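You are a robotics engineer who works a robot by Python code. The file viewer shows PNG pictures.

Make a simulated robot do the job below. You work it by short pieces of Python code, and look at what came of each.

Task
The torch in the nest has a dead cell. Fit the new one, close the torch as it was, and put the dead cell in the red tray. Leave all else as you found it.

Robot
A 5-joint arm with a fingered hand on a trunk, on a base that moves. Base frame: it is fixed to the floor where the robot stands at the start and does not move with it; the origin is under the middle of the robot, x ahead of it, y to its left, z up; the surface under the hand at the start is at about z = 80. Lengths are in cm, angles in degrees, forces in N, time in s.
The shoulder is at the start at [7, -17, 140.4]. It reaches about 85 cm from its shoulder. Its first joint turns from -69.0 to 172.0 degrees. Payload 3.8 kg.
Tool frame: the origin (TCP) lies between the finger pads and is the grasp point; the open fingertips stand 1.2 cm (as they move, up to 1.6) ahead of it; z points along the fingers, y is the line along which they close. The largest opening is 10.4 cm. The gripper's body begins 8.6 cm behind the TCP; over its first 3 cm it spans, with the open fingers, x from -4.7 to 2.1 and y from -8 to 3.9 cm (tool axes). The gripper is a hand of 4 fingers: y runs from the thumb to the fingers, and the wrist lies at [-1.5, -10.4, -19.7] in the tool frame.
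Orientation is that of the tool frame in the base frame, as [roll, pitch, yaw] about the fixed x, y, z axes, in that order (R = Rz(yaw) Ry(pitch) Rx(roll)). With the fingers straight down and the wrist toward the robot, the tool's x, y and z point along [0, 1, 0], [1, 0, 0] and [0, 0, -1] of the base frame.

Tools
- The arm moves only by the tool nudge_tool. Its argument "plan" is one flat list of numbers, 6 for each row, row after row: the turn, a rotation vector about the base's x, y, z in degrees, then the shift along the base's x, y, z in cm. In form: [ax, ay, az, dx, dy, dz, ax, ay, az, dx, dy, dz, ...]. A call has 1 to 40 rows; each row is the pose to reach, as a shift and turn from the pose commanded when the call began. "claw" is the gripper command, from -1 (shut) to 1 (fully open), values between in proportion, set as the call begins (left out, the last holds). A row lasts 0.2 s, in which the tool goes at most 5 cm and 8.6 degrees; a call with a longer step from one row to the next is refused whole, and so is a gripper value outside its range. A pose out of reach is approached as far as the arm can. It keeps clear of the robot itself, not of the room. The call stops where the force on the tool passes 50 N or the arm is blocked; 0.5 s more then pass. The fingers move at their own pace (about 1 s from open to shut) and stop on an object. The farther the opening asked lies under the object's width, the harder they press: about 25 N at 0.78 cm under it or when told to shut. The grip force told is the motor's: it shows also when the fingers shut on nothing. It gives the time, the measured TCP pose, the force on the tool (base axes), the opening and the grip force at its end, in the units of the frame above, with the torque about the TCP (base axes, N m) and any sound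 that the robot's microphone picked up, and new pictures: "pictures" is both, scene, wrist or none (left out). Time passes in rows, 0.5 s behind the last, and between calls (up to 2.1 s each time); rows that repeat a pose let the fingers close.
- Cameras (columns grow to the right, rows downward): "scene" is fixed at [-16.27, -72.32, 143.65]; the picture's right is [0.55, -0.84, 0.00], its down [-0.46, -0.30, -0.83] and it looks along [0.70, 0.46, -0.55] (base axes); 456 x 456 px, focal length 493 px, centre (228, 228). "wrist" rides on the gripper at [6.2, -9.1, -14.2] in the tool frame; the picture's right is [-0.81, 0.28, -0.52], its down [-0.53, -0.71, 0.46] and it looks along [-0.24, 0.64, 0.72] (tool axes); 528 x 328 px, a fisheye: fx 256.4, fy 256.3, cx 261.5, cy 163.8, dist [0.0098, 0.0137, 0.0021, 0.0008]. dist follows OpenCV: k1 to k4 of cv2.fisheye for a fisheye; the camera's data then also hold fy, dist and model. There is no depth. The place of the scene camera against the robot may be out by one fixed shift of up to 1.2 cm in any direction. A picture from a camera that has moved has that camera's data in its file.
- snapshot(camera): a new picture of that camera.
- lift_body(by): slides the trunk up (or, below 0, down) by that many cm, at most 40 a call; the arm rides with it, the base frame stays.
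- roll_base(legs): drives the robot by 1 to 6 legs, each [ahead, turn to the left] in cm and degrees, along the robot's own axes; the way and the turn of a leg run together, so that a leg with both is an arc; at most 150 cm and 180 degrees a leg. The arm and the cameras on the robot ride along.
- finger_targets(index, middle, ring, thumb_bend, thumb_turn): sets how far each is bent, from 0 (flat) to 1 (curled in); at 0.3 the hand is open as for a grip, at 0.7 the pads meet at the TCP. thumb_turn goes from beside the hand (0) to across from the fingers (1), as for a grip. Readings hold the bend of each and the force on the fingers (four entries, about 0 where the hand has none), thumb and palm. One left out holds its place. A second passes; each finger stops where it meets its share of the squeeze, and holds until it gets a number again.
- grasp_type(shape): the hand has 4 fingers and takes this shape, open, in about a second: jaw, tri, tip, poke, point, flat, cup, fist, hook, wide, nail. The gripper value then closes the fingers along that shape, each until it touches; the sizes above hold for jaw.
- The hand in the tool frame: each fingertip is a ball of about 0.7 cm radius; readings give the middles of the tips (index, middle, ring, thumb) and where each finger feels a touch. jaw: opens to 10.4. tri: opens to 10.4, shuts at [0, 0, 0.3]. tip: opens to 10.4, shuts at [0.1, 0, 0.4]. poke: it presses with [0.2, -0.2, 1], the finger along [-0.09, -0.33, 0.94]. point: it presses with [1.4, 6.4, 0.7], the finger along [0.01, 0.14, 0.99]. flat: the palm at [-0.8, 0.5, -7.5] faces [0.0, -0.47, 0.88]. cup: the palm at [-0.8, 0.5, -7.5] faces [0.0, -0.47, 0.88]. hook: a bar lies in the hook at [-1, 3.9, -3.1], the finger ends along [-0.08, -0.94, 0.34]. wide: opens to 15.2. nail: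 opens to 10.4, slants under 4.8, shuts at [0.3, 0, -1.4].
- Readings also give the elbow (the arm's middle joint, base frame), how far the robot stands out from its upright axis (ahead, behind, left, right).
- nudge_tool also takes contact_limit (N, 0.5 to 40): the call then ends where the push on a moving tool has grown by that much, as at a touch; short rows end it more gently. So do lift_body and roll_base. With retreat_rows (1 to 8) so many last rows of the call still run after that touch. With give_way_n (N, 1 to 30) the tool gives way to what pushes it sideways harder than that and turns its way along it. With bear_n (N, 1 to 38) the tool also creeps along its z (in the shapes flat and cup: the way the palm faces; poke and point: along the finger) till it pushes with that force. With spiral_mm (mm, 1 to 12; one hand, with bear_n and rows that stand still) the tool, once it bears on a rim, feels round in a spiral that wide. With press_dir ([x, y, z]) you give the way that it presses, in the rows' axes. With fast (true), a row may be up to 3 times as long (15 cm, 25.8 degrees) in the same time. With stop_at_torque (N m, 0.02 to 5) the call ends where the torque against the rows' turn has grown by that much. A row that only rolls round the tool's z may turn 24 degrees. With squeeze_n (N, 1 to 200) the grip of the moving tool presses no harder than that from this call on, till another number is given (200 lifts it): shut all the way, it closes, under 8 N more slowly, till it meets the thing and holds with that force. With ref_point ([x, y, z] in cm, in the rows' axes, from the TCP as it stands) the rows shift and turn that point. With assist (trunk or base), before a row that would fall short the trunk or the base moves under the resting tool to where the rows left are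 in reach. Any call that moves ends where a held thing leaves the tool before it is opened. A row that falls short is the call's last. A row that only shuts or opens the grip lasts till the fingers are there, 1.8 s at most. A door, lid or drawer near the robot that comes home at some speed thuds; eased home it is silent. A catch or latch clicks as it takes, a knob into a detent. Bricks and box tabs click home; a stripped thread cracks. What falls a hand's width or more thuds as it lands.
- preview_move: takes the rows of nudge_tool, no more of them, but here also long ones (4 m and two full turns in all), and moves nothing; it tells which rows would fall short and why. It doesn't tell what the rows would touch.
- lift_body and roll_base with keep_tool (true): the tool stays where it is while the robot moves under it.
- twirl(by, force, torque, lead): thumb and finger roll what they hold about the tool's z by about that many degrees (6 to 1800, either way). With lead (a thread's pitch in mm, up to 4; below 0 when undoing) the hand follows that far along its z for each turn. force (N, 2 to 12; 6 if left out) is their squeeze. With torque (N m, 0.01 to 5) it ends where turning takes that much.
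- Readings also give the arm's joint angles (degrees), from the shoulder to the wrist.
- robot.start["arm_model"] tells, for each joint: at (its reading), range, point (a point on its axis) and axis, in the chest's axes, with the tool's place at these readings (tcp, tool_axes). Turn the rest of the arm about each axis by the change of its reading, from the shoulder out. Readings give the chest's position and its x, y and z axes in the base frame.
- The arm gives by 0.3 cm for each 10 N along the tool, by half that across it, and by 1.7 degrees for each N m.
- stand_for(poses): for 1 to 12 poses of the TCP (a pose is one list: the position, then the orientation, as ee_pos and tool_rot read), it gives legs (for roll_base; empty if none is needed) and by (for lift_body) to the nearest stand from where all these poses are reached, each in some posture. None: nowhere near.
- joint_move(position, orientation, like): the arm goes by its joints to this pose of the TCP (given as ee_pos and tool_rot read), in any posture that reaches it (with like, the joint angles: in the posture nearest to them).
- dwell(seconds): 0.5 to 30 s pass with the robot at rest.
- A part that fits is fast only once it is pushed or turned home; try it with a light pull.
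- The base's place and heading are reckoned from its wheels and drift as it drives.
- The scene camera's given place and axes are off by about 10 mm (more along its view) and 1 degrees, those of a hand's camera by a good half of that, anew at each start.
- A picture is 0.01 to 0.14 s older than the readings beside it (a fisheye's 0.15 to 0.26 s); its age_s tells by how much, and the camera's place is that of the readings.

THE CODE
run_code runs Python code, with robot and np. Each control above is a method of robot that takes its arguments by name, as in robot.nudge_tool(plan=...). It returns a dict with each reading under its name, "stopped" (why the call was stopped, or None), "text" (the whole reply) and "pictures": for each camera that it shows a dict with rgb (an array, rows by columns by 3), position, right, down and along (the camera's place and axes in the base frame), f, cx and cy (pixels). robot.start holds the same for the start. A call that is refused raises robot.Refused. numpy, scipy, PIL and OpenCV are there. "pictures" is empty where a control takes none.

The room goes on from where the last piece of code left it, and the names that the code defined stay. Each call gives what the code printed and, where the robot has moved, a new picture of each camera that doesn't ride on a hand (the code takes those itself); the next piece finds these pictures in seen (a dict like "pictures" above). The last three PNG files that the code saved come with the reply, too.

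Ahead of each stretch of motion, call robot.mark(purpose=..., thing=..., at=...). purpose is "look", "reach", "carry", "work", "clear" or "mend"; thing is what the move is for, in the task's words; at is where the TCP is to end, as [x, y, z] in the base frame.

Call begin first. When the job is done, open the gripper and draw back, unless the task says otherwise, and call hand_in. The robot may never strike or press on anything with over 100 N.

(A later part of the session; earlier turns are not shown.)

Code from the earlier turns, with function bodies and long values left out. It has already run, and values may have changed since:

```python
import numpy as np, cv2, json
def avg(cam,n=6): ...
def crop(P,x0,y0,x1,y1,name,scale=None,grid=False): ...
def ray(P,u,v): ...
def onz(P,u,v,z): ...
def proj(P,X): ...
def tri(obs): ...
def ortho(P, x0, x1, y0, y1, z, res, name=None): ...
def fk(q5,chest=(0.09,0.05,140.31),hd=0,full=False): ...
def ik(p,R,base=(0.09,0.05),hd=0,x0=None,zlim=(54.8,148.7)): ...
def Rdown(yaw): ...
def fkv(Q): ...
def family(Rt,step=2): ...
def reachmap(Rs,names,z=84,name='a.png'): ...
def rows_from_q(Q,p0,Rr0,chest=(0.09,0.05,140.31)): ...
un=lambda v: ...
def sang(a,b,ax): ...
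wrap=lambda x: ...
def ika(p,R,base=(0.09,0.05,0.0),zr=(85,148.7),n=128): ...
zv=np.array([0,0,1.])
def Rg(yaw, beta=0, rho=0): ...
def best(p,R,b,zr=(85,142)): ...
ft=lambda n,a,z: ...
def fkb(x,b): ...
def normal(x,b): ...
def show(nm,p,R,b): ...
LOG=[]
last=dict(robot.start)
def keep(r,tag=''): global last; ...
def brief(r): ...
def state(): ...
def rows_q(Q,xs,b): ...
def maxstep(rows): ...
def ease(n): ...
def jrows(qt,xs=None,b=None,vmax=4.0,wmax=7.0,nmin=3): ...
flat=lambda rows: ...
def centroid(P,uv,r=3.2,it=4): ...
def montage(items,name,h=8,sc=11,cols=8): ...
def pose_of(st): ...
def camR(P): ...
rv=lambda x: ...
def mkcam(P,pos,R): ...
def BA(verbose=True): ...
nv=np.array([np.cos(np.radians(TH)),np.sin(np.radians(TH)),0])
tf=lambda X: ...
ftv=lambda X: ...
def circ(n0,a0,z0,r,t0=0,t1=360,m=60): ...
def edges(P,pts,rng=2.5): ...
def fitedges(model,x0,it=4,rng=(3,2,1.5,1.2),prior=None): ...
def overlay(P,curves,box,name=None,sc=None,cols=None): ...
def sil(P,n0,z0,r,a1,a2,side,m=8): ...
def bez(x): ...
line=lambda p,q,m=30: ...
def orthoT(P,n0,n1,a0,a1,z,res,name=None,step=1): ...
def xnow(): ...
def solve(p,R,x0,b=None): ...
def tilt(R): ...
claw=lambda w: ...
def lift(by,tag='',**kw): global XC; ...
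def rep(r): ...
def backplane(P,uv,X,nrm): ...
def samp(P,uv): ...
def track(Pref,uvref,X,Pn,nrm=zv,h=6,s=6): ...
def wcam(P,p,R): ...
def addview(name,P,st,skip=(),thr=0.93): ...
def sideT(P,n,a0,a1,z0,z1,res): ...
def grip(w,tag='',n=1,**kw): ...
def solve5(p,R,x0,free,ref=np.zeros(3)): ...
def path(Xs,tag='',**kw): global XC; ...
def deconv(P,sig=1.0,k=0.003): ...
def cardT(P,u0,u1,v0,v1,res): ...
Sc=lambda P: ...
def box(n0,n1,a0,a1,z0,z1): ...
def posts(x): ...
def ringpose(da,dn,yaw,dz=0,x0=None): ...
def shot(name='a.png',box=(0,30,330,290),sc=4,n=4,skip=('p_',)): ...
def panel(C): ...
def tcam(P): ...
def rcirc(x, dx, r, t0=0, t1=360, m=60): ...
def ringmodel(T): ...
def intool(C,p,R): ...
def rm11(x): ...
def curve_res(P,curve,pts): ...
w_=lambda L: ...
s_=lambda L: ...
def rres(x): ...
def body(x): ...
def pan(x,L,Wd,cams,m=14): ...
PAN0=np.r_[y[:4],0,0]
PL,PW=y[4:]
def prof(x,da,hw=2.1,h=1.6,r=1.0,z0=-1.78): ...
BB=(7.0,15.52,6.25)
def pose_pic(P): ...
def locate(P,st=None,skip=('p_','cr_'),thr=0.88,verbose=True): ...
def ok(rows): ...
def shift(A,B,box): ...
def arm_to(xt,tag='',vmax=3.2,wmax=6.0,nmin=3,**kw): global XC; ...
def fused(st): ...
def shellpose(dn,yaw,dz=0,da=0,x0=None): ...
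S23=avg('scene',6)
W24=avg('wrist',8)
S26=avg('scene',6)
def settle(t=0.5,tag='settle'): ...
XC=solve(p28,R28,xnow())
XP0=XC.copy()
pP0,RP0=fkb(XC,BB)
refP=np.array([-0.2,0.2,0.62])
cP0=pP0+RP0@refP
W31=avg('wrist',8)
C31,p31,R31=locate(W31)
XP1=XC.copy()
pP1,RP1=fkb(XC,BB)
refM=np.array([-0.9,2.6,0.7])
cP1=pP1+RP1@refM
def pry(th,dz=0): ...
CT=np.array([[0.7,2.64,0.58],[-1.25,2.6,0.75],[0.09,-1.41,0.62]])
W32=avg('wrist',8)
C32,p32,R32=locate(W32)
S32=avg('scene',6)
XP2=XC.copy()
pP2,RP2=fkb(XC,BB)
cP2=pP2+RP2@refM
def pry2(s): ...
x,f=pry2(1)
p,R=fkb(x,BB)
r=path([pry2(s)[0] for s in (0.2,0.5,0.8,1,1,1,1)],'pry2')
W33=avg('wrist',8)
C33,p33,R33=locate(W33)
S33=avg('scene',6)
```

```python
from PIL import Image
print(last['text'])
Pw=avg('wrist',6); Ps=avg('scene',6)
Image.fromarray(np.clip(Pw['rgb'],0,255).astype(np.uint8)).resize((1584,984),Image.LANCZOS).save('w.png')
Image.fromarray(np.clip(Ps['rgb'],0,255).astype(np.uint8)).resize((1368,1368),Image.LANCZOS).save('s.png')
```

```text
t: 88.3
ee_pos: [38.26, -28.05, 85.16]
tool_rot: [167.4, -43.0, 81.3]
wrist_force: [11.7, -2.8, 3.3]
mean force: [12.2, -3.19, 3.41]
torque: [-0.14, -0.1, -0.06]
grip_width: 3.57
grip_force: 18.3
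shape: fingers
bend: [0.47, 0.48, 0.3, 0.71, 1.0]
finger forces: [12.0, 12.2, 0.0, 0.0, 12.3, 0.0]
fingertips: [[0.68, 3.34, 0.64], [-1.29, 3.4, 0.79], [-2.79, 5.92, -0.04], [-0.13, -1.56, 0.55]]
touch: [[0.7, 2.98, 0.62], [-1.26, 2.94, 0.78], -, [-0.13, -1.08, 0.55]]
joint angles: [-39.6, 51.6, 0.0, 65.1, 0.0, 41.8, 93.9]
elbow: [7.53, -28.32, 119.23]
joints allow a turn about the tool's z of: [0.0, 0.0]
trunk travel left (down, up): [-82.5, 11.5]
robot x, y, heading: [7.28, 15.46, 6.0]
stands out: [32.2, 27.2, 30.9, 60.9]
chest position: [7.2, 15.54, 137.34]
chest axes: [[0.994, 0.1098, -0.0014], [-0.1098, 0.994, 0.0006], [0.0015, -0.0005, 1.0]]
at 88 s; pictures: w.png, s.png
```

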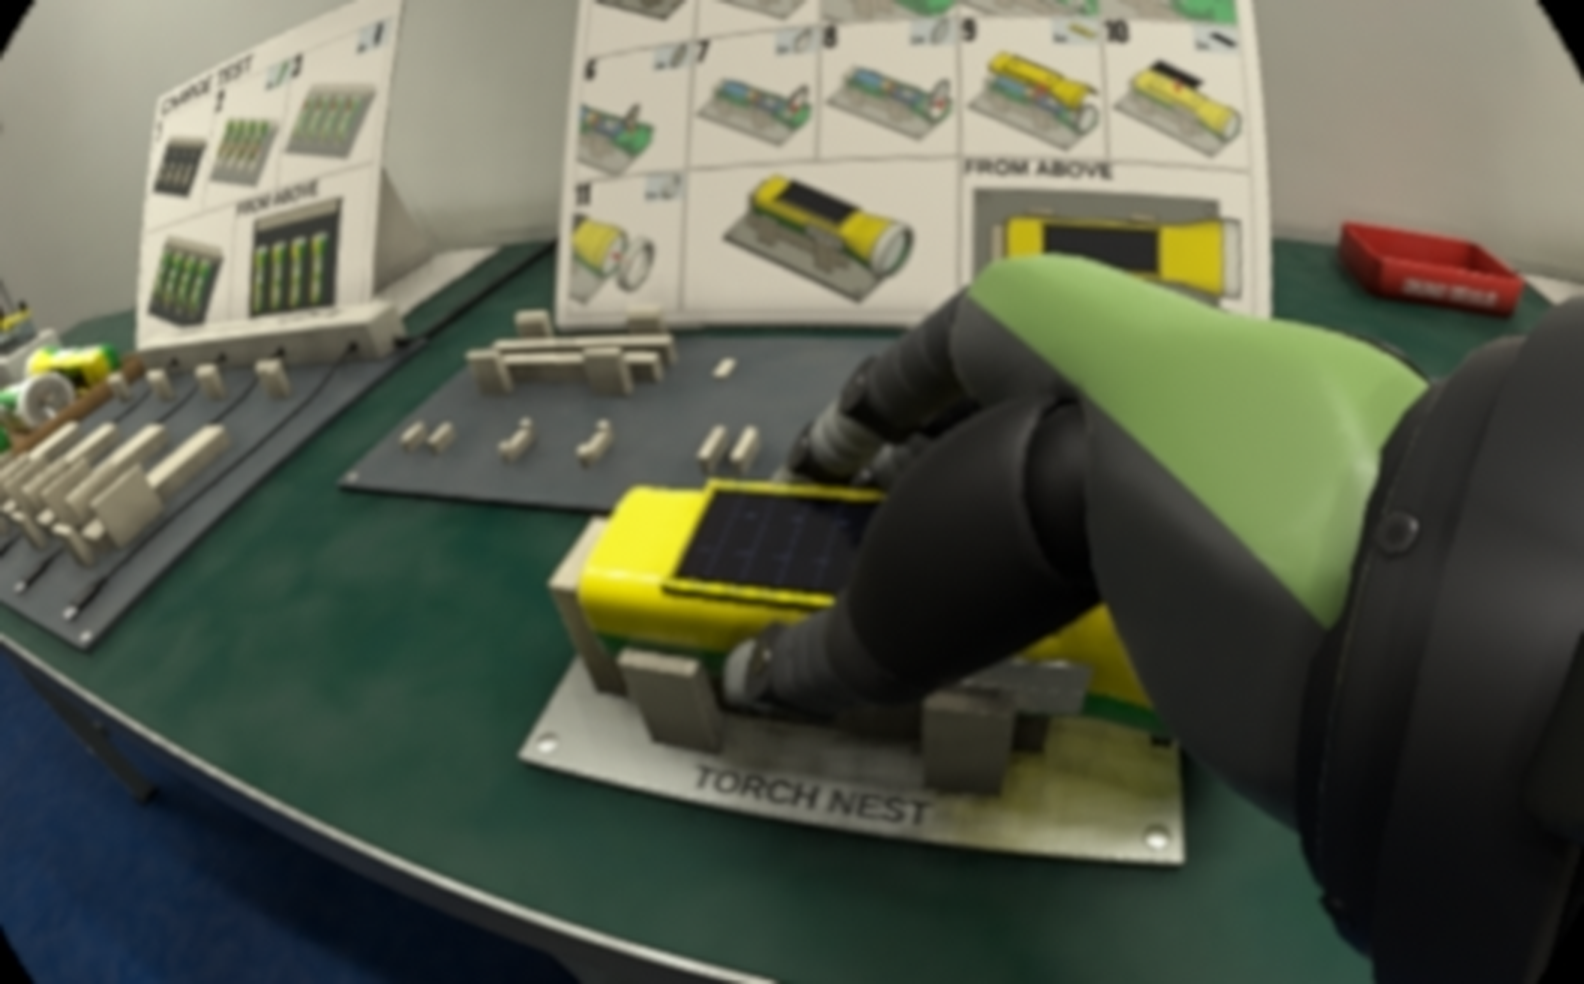

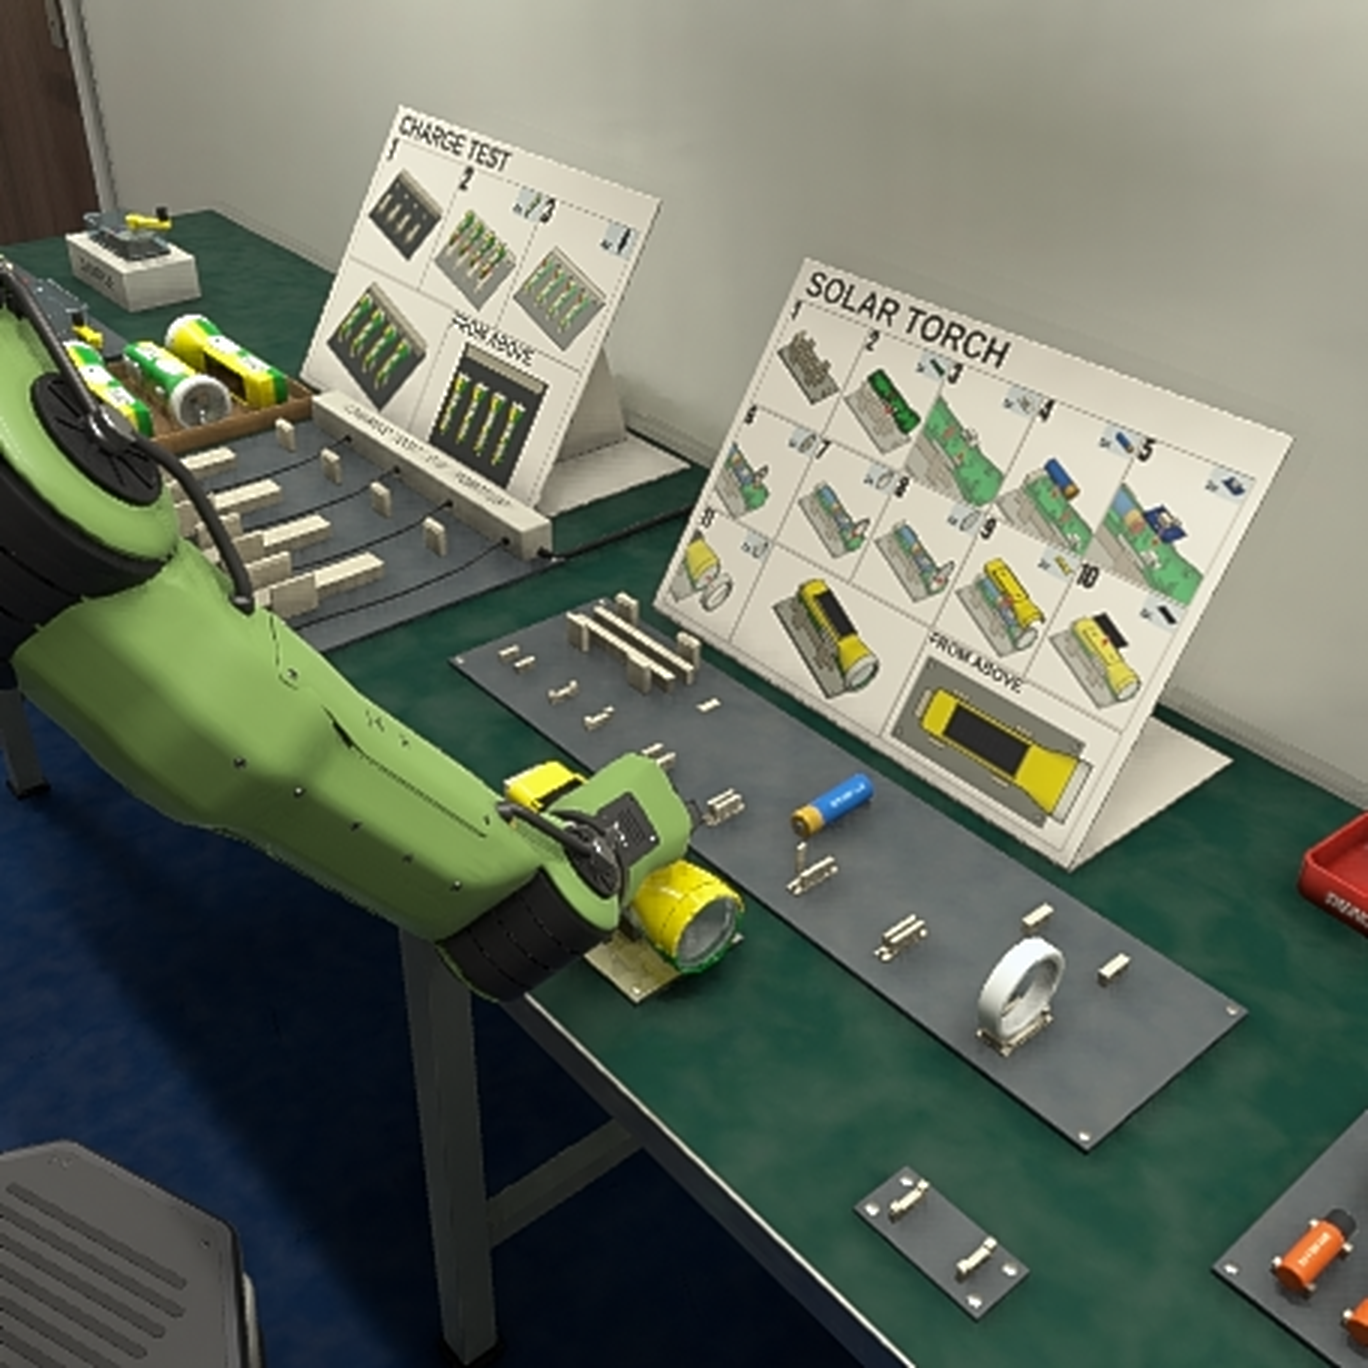

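```python
for i,(tag,r) in enumerate(LOG):
    try:
        p,R=pose_of(r)
        ex={k:r[k] for k in r if k not in robot.start and k not in('mean force',)}
        F=r.get('mean force',r['wrist_force'])
        print(i,tag,'t=%.1f'%r['t'],np.round(tf(p),2),'F',np.round(tf(F),1),'T',np.round(tf(r['torque']),2),'w',r['grip_width'],'ff',r['finger forces'],r['stopped'],ex)
        if max(r['finger forces'])>0.3:
            print('       touch',[np.round(tf(p+R@np.array(t)),2).tolist() if isinstance(t,(list,tuple)) else '-' for t in r['touch']] if not isinstance(r['touch'],str) else r['touch'])
    except Exception as e: print(i,tag,'err',e)
```

```text
0.03] w 7.52 ff [0.1, 0.0, 0.0, 0.0, 0.0, 0.1] None {"joints allow a turn about the tool's z of": [0.0, 0.0]}
19 rise t=44.8 [ 57.08  41.71 104.6 ] F [ 0.5  0.9 -0.3] T [ 0.02 -0.03  0.01] w 7.52 ff [0.1, 0.0, 0.0, 0.1, 0.0, 0.0] None {}
20 tri t=45.7 [ 57.03  41.69 104.64] F [0. 0. 0.] T [ 0.06 -0.03  0.01] w 9.26 ff [0.0, 0.0, 0.1, 0.0, 0.0, 0.0] None {}
21 over shell t=48.2 [50.   28.86 92.83] F [ 1.1 -0.9  0.1] T [0.   0.01 0.01] w 5.99 ff [0.1, 0.1, 0.1, 0.0, 0.0, 0.0] None {'out of reach, approached as far as the arm can': "row 8 (row 8: the arm can't take that pose from this posture; short by 1.0 cm and 0.0 degrees)", "joints allow a turn about the tool's z of": [10.0, 0.0]}
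22 over shell t=50.1 [45.81 18.17 90.57] F [ 1.  -0.3  0.4] T [ 0.02 -0.01  0.  ] w 5.99 ff [0.0, 0.0, 0.0, 0.1, 0.1, 0.1] None {"joints allow a turn about the tool's z of": [20.0, -10.0]}
23 down to shell t=53.8 [45.82 18.15 85.58] F [0.2 0.7 0.2] T [ 0.04 -0.   -0.01] w 5.99 ff [0.0, 0.0, 0.0, 0.0, 0.1, 0.0] None {}
24 close shell t=56.0 [45.81 18.13 85.57] F [0.2 0.1 0.2] T [-0.01 -0.01 -0.01] w 3.39 ff [4.2, 4.5, 0.0, 0.0, 7.8, 0.1] None {'touch': [[0.82, 1.99, 0.49], [-0.78, 1.88, 0.38], None, [-0.01, -2.16, 0.38]], "joints allow a turn about the tool's z of": [20.0, 0.0]}
       touch [[47.77, 17.25, 85.07], [47.71, 18.85, 85.18], '-', [43.65, 18.2, 85.2]]
25 try lift t=57.0 [45.71 18.15 85.98] F [ 1.2 -0.2 -0.9] T [ 0.02 -0.02 -0.02] w 3.38 ff [4.0, 3.9, 0.0, 0.1, 7.9, 0.0] None {'touch': [[0.75, 1.94, 0.46], [-0.83, 1.83, 0.42], None, [0.03, -2.18, 0.38]]}
       touch [[47.63, 17.34, 85.52], [47.57, 18.92, 85.55], '-', [43.53, 18.18, 85.61]]
26 back down t=57.8 [45.88 17.96 85.54] F [0.4 0.6 1.1] T [-0.02 -0.   -0.01] w 3.34 ff [4.3, 4.3, 0.0, 0.0, 8.2, 0.0] None {'touch': [[0.77, 1.94, 0.55], [-0.73, 1.97, 0.36], None, [-0.01, -2.16, 0.48]]}
       touch [[47.8, 17.13, 85.0], [47.87, 18.63, 85.18], '-', [43.72, 18.04, 85.06]]
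27 lean shell t=59.2 [46.16 18.11 85.52] F [-8.5 -1.2  1.1] T [-0.   -0.19  0.  ] w 3.03 ff [6.5, 5.4, 0.1, 0.0, 21.5, 0.0] None {'touch': [[0.79, 1.61, 0.4], [-0.93, 1.59, 0.38], None, [0.0, -2.47, 0.37]], "joints allow a turn about the tool's z of": [30.0, 0.0]}
       touch [[47.77, 17.31, 85.15], [47.76, 19.03, 85.16], '-', [43.7, 18.12, 85.12]]
28 try lift 2 t=60.0 [46.32 17.95 86.  ] F [-7.4 -0.6 -3.8] T [ 0.02 -0.2  -0.02] w 3.04 ff [6.1, 5.3, 0.1, 0.0, 20.1, 0.0] None {'touch': [[0.81, 1.6, 0.41], [-0.87, 1.6, 0.27], None, [0.04, -2.38, 0.46]]}
       touch [[47.93, 17.13, 85.61], [47.93, 18.81, 85.75], '-', [43.95, 17.92, 85.51]]
29 back down t=60.6 [46.31 17.97 85.56] F [-10.5  -0.1   3.1] T [-0.03 -0.16  0.02] w 3.05 ff [6.4, 5.6, 0.1, 0.1, 22.3, 0.0] None {'touch': [[0.79, 1.55, 0.36], [-0.81, 1.53, 0.34], None, [-0.01, -2.38, 0.37]]}
       touch [[47.86, 17.17, 85.23], [47.85, 18.77, 85.24], '-', [43.93, 17.99, 85.16]]
30 lean more t=62.0 [46.63 18.05 85.52] F [-19.1  -0.9   3.5] T [ 0.02 -0.47 -0.03] w 2.82 ff [6.6, 5.8, 0.0, 0.0, 32.7, 0.0] None {'touch': [[0.88, 1.13, 0.36], [-0.89, 1.09, 0.29], None, [0.07, -2.91, 0.33]], "joints allow a turn about the tool's z of": [40.0, 0.0]}
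       touch [[47.77, 17.17, 85.2], [47.73, 18.94, 85.26], '-', [43.73, 17.99, 85.1]]
31 try lift 3 t=62.6 [46.77 18.03 85.89] F [-17.9  -1.1  -2.2] T [ 0.01 -0.4  -0.05] w 2.73 ff [6.3, 5.7, 0.0, 0.1, 30.4, 0.0] None {'touch': [[0.91, 1.09, 0.24], [-0.88, 1.09, 0.32], None, [-0.02, -2.93, 0.39]]}
       touch [[47.86, 17.11, 85.69], [47.87, 18.9, 85.59], '-', [43.85, 18.05, 85.42]]
32 back down t=63.4 [46.76 18.01 85.63] F [-19.8   0.1   5. ] T [ 0.01 -0.33 -0.02] w 2.77 ff [6.8, 6.2, 0.0, 0.0, 33.0, 0.0] None {'touch': [[0.78, 1.03, 0.35], [-0.85, 0.97, 0.18], None, [-0.01, -2.96, 0.31]]}
       touch [[47.79, 17.22, 85.32], [47.73, 18.86, 85.48], '-', [43.81, 18.03, 85.21]]
33 unlean t=64.8 [46.06 17.93 85.69] F [ 1.2 -0.2  6.5] T [-0.02  0.07  0.02] w 3.3 ff [5.2, 6.0, 0.0, 0.0, 9.7, 0.1] None {'touch': [[0.86, 1.45, 0.42], [-0.97, 1.6, 0.24], None, [0.0, -2.53, 0.38]], "joints allow a turn about the tool's z of": [20.0, 0.0]}
       touch [[47.51, 17.07, 85.28], [47.66, 18.9, 85.45], '-', [43.53, 17.94, 85.3]]
34 open t=67.2 [46.12 17.95 85.74] F [ 0.1 -0.   0.5] T [0.01 0.01 0.02] w 6.18 ff [0.1, 0.0, 0.1, 0.2, 0.0, 0.1] None {"joints allow a turn about the tool's z of": [10.0, 0.0]}
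35 up t=68.2 [46.33 17.87 88.96] F [-0.2 -1.  -0.4] T [-0.   -0.01 -0.03] w 6.18 ff [0.0, 0.1, 0.0, 0.1, 0.0, 0.0] None {}
36 ring out t=69.5 [46.29 17.87 88.98] F [-0.2 -0.2  0.2] T [ 0.01  0.01 -0.03] w 6.24 ff [0.1, 0.1, 0.1, 0.0, 0.0, 0.0] None {}
37 tilt t=72.1 [45.75 16.73 90.09] F [ 0.6 -0.2 -0.3] T [ 0.01  0.05 -0.03] w 6.28 ff [0.0, 0.0, 0.1, 0.0, 0.0, 0.0] None {"joints allow a turn about the tool's z of": [0.0, 0.0]}
38 down to pry t=75.8 [45.88 16.63 84.91] F [-0.   0.7  0.2] T [0.   0.01 0.02] w 6.25 ff [0.1, 0.0, 0.0, 0.0, 0.0, 0.0] None {}
39 trim t=76.4 [45.86 16.69 84.75] F [ 0.4 -0.2 -0.2] T [ 0.02  0.02 -0.01] w 6.25 ff [0.0, 0.0, 0.0, 0.1, 0.0, 0.1] None {}
40 close pry t=77.6 [45.62 16.75 84.84] F [-3.9  0.8  1.8] T [ 0.01 -0.12  0.01] w 3.59 ff [6.3, 6.1, 0.0, 0.0, 18.7, 0.0] None {'touch': [[0.77, 2.28, 0.71], [-1.23, 2.25, 0.67], None, [0.02, -1.73, 0.64]]}
       touch [[47.91, 15.7, 84.84], [47.96, 17.4, 83.78], '-', [43.94, 16.39, 84.18]]
41 ease t=78.8 [45.82 16.75 84.67] F [-1.7  0.3  1.1] T [0.   0.   0.04] w 5.59 ff [0.1, 0.0, 0.0, 0.0, 0.0, 0.0] None {}
42 roll t=79.5 [45.64 16.69 84.33] F [-0.2  0.9 -0.3] T [0.01 0.04 0.  ] w 5.53 ff [0.0, 0.1, 0.0, 0.0, 0.1, 0.1] None {"joints allow a turn about the tool's z of": [0.0, 0.0]}
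43 trim t=80.1 [45.58 16.63 85.07] F [ 0.4 -0.1  0.2] T [-0.01  0.01 -0.02] w 5.53 ff [0.0, 0.0, 0.0, 0.0, 0.0, 0.0] None {}
44 settle t=80.6 [45.63 16.77 84.89] F [0.  0.2 0. ] T [ 0.01 -0.01  0.01] w 5.53 ff [0.0, 0.0, 0.1, 0.0, 0.0, 0.0] None {}
45 trim t=81.3 [45.78 16.57 85.14] F [-0.4 -1.2  0.9] T [0.01 0.05 0.  ] w 5.53 ff [0.0, 0.0, 0.0, 0.0, 0.1, 0.0] None {}
46 close pry t=82.5 [45.47 16.9  85.17] F [-3.8  1.6  3.2] T [ 0.01 -0.09 -0.02] w 3.61 ff [6.2, 6.7, 0.1, 0.0, 18.7, 0.0] None {'touch': [[0.9, 2.27, 0.56], [-1.19, 2.26, 0.61], None, [0.16, -1.88, 0.58]]}
       touch [[47.71, 15.81, 85.42], [47.84, 17.53, 84.24], '-', [43.63, 16.47, 84.58]]
47 sq t=82.7 [45.47 16.9  85.17] F [-6.1  3.2  6.5] T [ 0.03 -0.11  0.03] w 3.61 ff [6.1, 6.6, 0.0, 0.0, 18.9, 0.0] None {'touch': [[0.93, 2.26, 0.59], [-1.15, 2.16, 0.61], None, [0.09, -1.78, 0.59]], "joints allow a turn about the tool's z of": [0.0, 0.0]}
       touch [[47.7, 15.77, 85.41], [47.74, 17.5, 84.25], '-', [43.74, 16.52, 84.55]]
48 firm t=83.6 [45.5  16.85 85.21] F [-5.9  2.7  7.7] T [ 0.02 -0.05  0.04] w 3.58 ff [6.7, 7.1, 0.0, 0.0, 19.3, 0.0] None {'touch': [[0.74, 2.27, 0.57], [-1.21, 2.14, 0.75], None, [0.17, -1.79, 0.63]]}
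       touch [[47.75, 15.88, 85.37], [47.76, 17.42, 84.14], '-', [43.75, 16.38, 84.6]]
49 load fingers t=85.3 [44.89 16.64 85.28] F [5.3 0.5 4.5] T [ 0.    0.11 -0.06] w 3.57 ff [10.1, 10.1, 0.0, 0.0, 15.3, 0.0] None {'touch': [[0.63, 2.66, 0.56], [-1.18, 2.61, 0.78], None, [0.09, -1.41, 0.64]], "joints allow a turn about the tool's z of": [0.0, 0.0]}
       touch [[47.51, 15.69, 85.45], [47.65, 17.08, 84.28], '-', [43.52, 16.28, 84.64]]
50 pry t=86.8 [44.73 16.66 85.04] F [5.2 1.5 7. ] T [-0.08  0.03 -0.04] w 3.57 ff [10.6, 10.3, 0.0, 0.1, 14.8, 0.1] None {'touch': [[0.69, 2.76, 0.57], [-1.12, 2.65, 0.71], None, [0.1, -1.34, 0.56]], "joints allow a turn about the tool's z of": [0.0, 0.0]}
       touch [[47.45, 15.73, 85.46], [47.55, 17.07, 84.22], '-', [43.46, 16.24, 84.46]]
51 pry2 t=88.3 [44.39 16.73 85.16] F [12.6 -0.2  3.4] T [-0.11  0.13 -0.06] w 3.57 ff [12.0, 12.2, 0.0, 0.0, 12.3, 0.0] None {'touch': [[0.7, 2.98, 0.62], [-1.26, 2.94, 0.78], None, [-0.13, -1.08, 0.55]], "joints allow a turn about the tool's z of": [0.0, 0.0]}
       touch [[47.36, 15.88, 85.67], [47.51, 17.2, 84.21], '-', [43.41, 16.41, 84.51]]
at 88 s; pictures: none, as the robot has not moved
```

```python
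for i,(tag,r) in enumerate(LOG[:18]):
    try:
        p,R=pose_of(r)
        ex={k:r[k] for k in r if k not in robot.start and k not in('mean force','touch',"joints allow a turn about the tool's z of")}
        F=r.get('mean force',r['wrist_force'])
        print(i,tag,'t=%.1f'%r['t'],np.round(tf(p),2),'F',np.round(tf(F),1),'T',np.round(tf(r['torque']),2),'w',r['grip_width'],'ff',r['finger forces'],r['stopped'],ex)
    except Exception as e: print(i,tag,'err',e)
import os,glob
print(sorted(glob.glob('*.png'),key=os.path.getmtime))
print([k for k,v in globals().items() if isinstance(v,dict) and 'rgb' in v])
```

```text
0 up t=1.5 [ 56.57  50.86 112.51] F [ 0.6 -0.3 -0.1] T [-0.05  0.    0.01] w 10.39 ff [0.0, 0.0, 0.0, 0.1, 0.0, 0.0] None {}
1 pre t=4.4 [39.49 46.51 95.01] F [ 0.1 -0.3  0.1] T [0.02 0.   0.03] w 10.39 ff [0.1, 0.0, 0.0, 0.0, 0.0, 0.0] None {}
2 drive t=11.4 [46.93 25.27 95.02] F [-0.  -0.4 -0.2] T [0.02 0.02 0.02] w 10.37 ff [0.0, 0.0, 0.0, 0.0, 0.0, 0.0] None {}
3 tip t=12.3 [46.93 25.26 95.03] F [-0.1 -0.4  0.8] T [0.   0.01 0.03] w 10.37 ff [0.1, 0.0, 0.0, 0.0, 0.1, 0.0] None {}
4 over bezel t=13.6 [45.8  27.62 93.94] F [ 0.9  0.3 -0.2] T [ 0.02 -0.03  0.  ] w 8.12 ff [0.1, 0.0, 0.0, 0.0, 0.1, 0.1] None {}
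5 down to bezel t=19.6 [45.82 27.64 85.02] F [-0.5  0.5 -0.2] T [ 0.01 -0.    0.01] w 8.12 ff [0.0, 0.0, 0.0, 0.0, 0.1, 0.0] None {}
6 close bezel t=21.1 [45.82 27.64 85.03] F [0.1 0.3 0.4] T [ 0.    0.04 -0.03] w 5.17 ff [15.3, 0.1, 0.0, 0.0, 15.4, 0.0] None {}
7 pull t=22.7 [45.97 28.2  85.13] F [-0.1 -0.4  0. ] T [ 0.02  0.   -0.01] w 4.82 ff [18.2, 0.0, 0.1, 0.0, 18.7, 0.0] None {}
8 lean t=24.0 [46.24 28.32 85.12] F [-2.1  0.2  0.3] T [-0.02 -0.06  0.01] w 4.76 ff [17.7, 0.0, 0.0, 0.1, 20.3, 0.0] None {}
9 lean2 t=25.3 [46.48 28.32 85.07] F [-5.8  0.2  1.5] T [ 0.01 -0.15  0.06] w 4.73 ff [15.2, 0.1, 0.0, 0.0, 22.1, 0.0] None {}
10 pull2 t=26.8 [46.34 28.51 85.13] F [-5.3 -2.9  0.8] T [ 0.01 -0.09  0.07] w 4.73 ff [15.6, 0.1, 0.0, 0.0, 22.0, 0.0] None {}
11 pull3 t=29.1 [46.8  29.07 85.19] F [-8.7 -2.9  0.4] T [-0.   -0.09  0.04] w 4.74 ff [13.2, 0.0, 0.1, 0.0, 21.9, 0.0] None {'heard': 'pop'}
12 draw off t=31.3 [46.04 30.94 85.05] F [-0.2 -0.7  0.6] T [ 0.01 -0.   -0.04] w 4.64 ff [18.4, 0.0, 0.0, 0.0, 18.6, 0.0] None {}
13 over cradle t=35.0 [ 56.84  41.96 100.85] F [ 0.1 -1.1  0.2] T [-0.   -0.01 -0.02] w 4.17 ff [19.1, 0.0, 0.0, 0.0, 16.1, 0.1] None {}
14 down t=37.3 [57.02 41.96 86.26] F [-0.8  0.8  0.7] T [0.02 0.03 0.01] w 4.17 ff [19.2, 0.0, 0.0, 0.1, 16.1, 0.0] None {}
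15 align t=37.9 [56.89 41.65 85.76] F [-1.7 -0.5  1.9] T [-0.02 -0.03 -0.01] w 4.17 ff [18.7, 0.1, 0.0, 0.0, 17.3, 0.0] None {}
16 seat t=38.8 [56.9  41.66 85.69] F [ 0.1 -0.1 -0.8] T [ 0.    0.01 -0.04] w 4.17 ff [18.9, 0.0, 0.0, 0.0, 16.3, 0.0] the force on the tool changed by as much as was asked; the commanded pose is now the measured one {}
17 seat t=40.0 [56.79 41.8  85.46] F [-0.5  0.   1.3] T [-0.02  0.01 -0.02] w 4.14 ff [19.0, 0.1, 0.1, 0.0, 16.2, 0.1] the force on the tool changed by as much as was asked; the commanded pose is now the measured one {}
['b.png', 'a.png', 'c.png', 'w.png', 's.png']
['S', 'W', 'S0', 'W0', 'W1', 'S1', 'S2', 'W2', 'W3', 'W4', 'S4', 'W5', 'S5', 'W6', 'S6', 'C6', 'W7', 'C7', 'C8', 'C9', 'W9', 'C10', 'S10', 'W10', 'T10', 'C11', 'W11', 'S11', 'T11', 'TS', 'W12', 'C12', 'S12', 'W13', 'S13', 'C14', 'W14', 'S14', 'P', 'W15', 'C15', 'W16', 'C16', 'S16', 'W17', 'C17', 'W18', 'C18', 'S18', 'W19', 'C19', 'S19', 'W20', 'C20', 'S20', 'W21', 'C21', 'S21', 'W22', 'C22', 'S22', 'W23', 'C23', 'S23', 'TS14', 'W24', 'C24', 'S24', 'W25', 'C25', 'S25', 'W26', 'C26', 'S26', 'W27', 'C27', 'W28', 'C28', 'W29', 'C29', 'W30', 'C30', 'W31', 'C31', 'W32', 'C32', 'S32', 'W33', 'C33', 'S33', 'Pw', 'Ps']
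at 88 s; pictures: none, as the robot has not moved
```

```python
def up(P,box,name,s):
    im=np.clip(P['rgb'],0,255).astype(np.uint8)
    Image.fromarray(im).crop(box).resize((int((box[2]-box[0])*s),int((box[3]-box[1])*s)),Image.LANCZOS).save(name)
for k in ['W22','W23','W24','W25','W26','W27','W28','W29','W30','W31','W32','W33']:
    print(k,np.round(tf(globals()[k]['position']),1))
Pw=avg('wrist',24)
D=deconv(Pw,0.8,0.01)
up(D if isinstance(D,dict) else {'rgb':D},(170,140,410,300),'a.png',6)
up(D if isinstance(D,dict) else {'rgb':D},(180,0,430,110),'b.png',6)
D=deconv(W24,0.8,0.01)
up(D if isinstance(D,dict) else {'rgb':D},(0,0,528,328),'c.png',3)
```

```text
W22 [37.2 11.9 99.9]
W23 [36.8 11.6 99.7]
W24 [ 36.9  11.6 103. ]
W25 [ 35.5  19.1 104.7]
W26 [35.5 19.2 99.4]
W27 [35.2 19.2 99.3]
W28 [35.1 19.2 99.1]
W29 [34.8 19.5 99.4]
W30 [34.9 19.4 99.4]
W31 [34.2 19.6 99.4]
W32 [33.4 20.7 98.5]
W33 [32.9 21.5 98.1]
at 88 s; pictures: a.png, b.png, c.png
```

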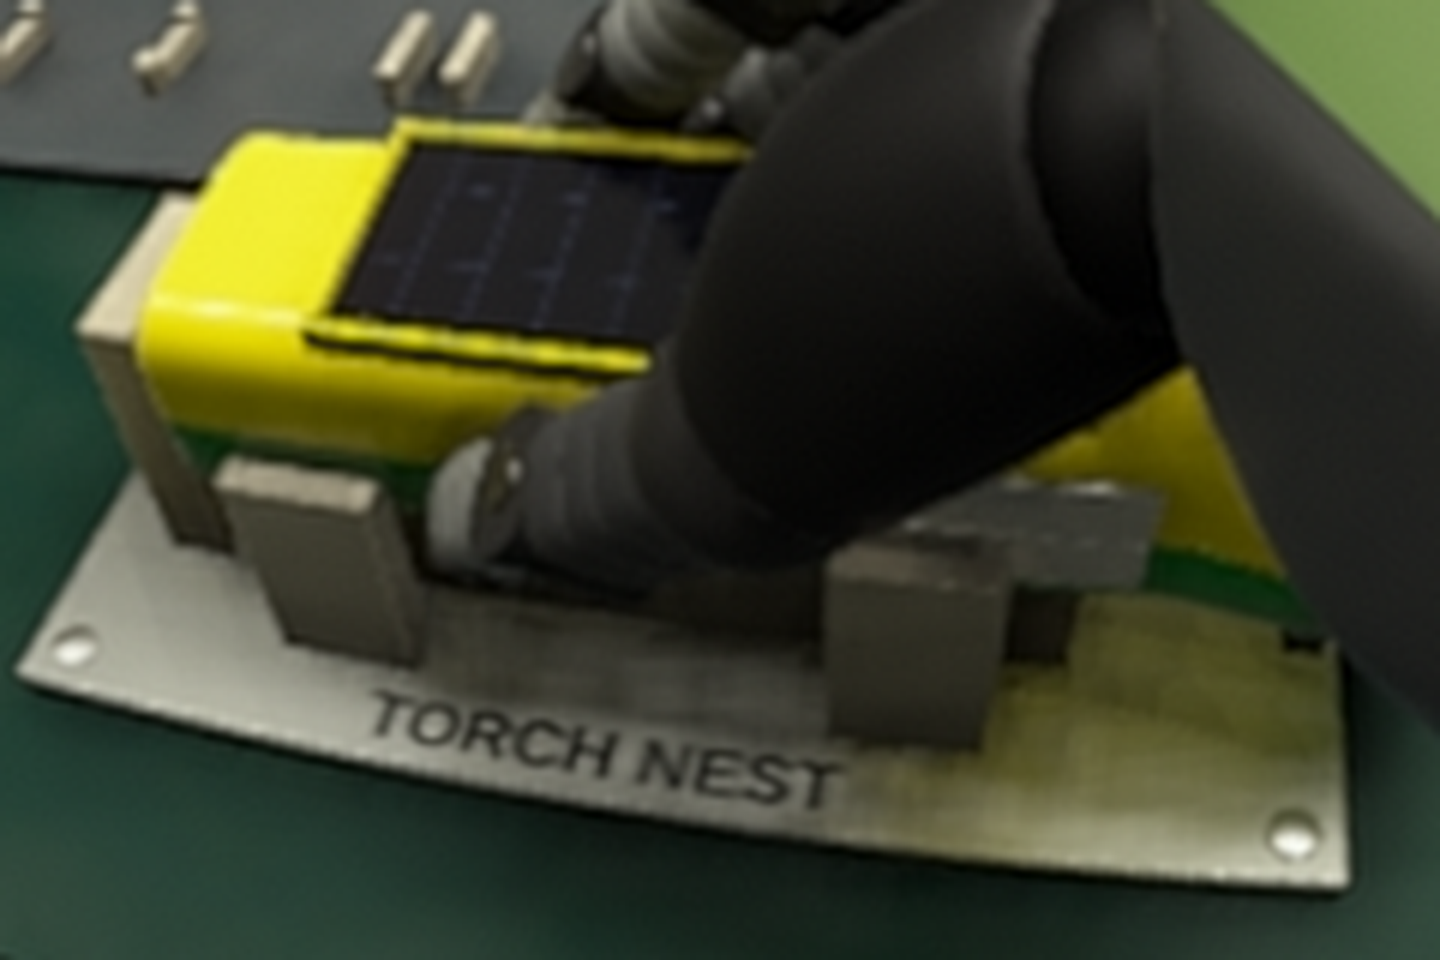

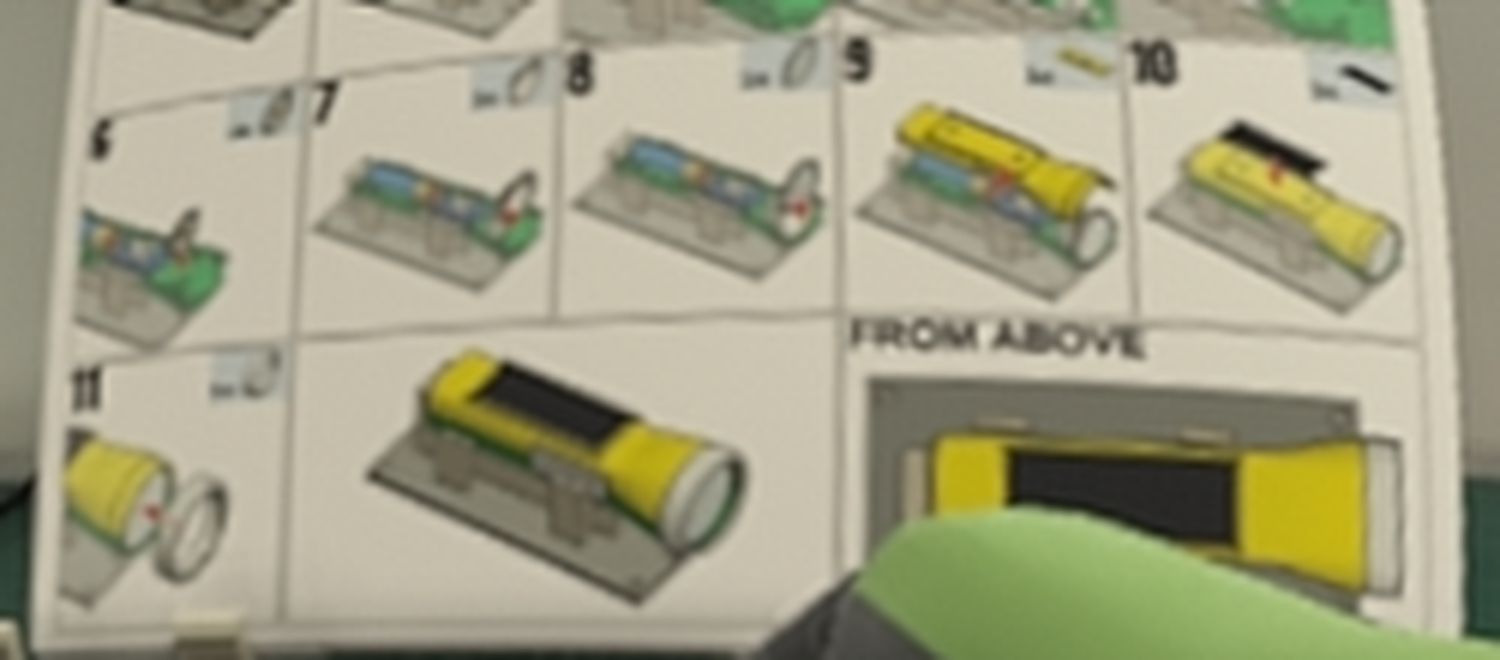

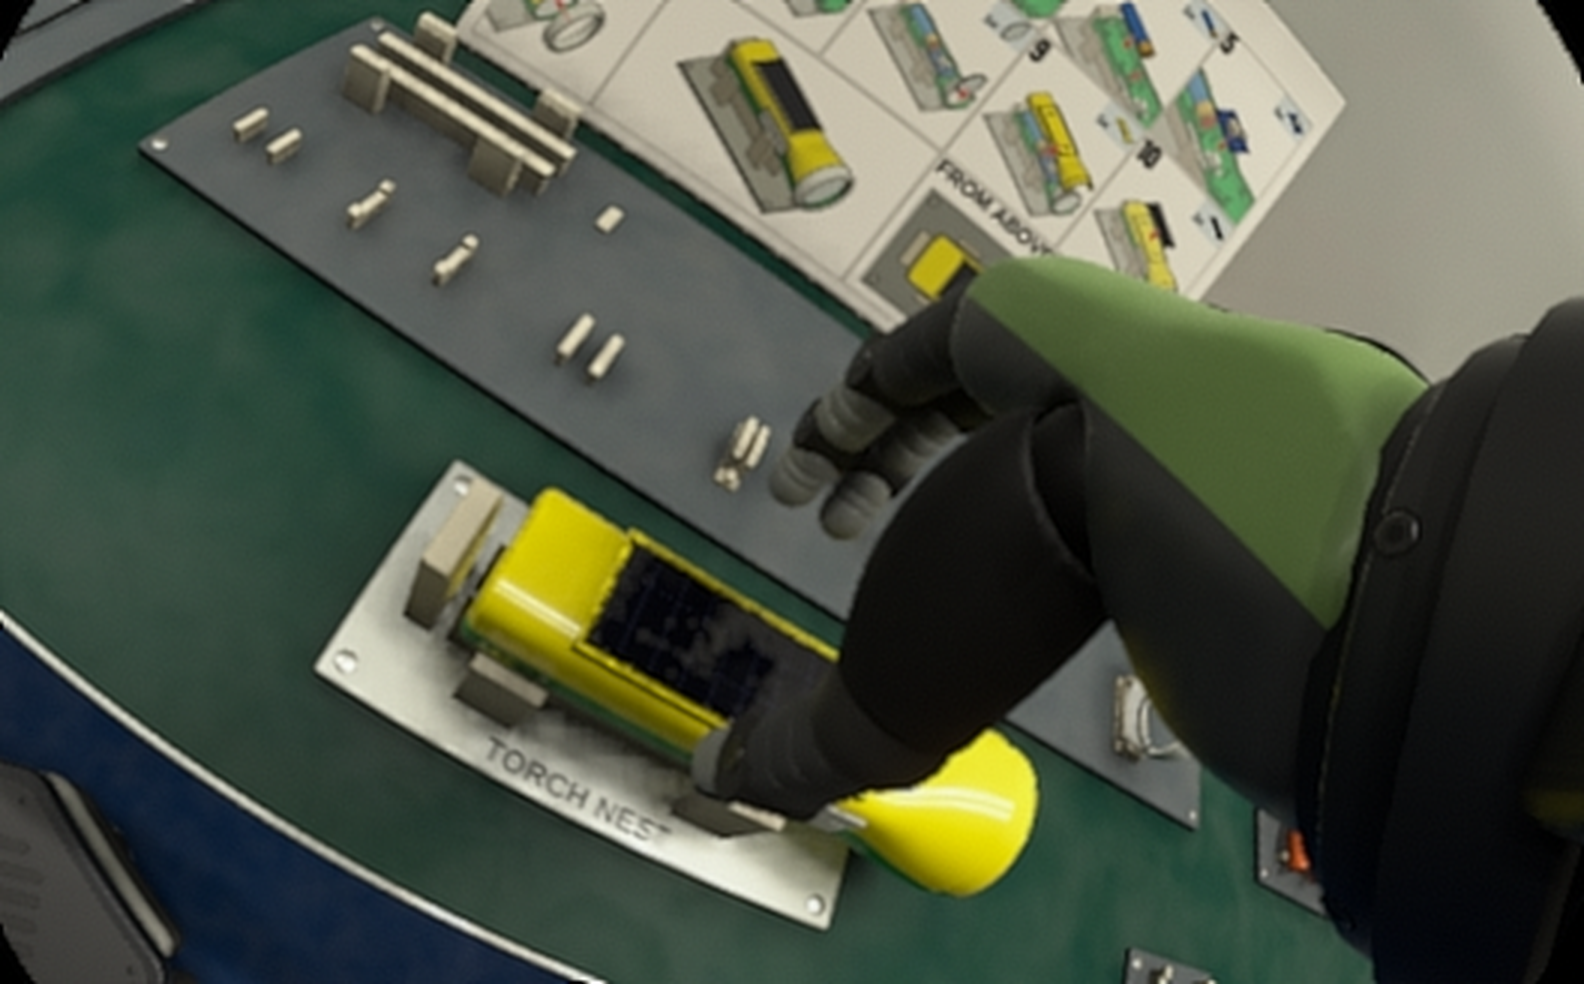

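```python
s=robot.snapshot(camera='wrist'); print([k for k in s]); print(s['text'][:400])
print(PL,PW,PAN0)
```

```text
['stopped', 'text', 'taken', 'pictures']
taken
8.361782090318352 3.1442711788344537 [45.78 17.83 86.42  0.16  0.    0.  ]
at 88 s; pictures: none, as the robot has not moved
```

```python
Ps=avg('scene',24)
def sm(P,box,s,dec=True):
    Q=deconv(P,0.6,0.02) if dec else P
    return np.array(Image.fromarray(Q['rgb']).crop(box).resize((int((box[2]-box[0])*s),int((box[3]-box[1])*s)),Image.LANCZOS))
bx=(200,280,256,336)
Image.fromarray(np.vstack([np.hstack([sm(S23,bx,12),sm(S26,bx,12)]),np.hstack([sm(S32,bx,12),sm(Ps,bx,12)])])).save('a.png')
bx=(160,245,210,280)
Image.fromarray(np.hstack([sm(S32,bx,14),sm(Ps,bx,14)])).save('b.png')
```

```text
at 88 s; pictures: a.png, b.png
```

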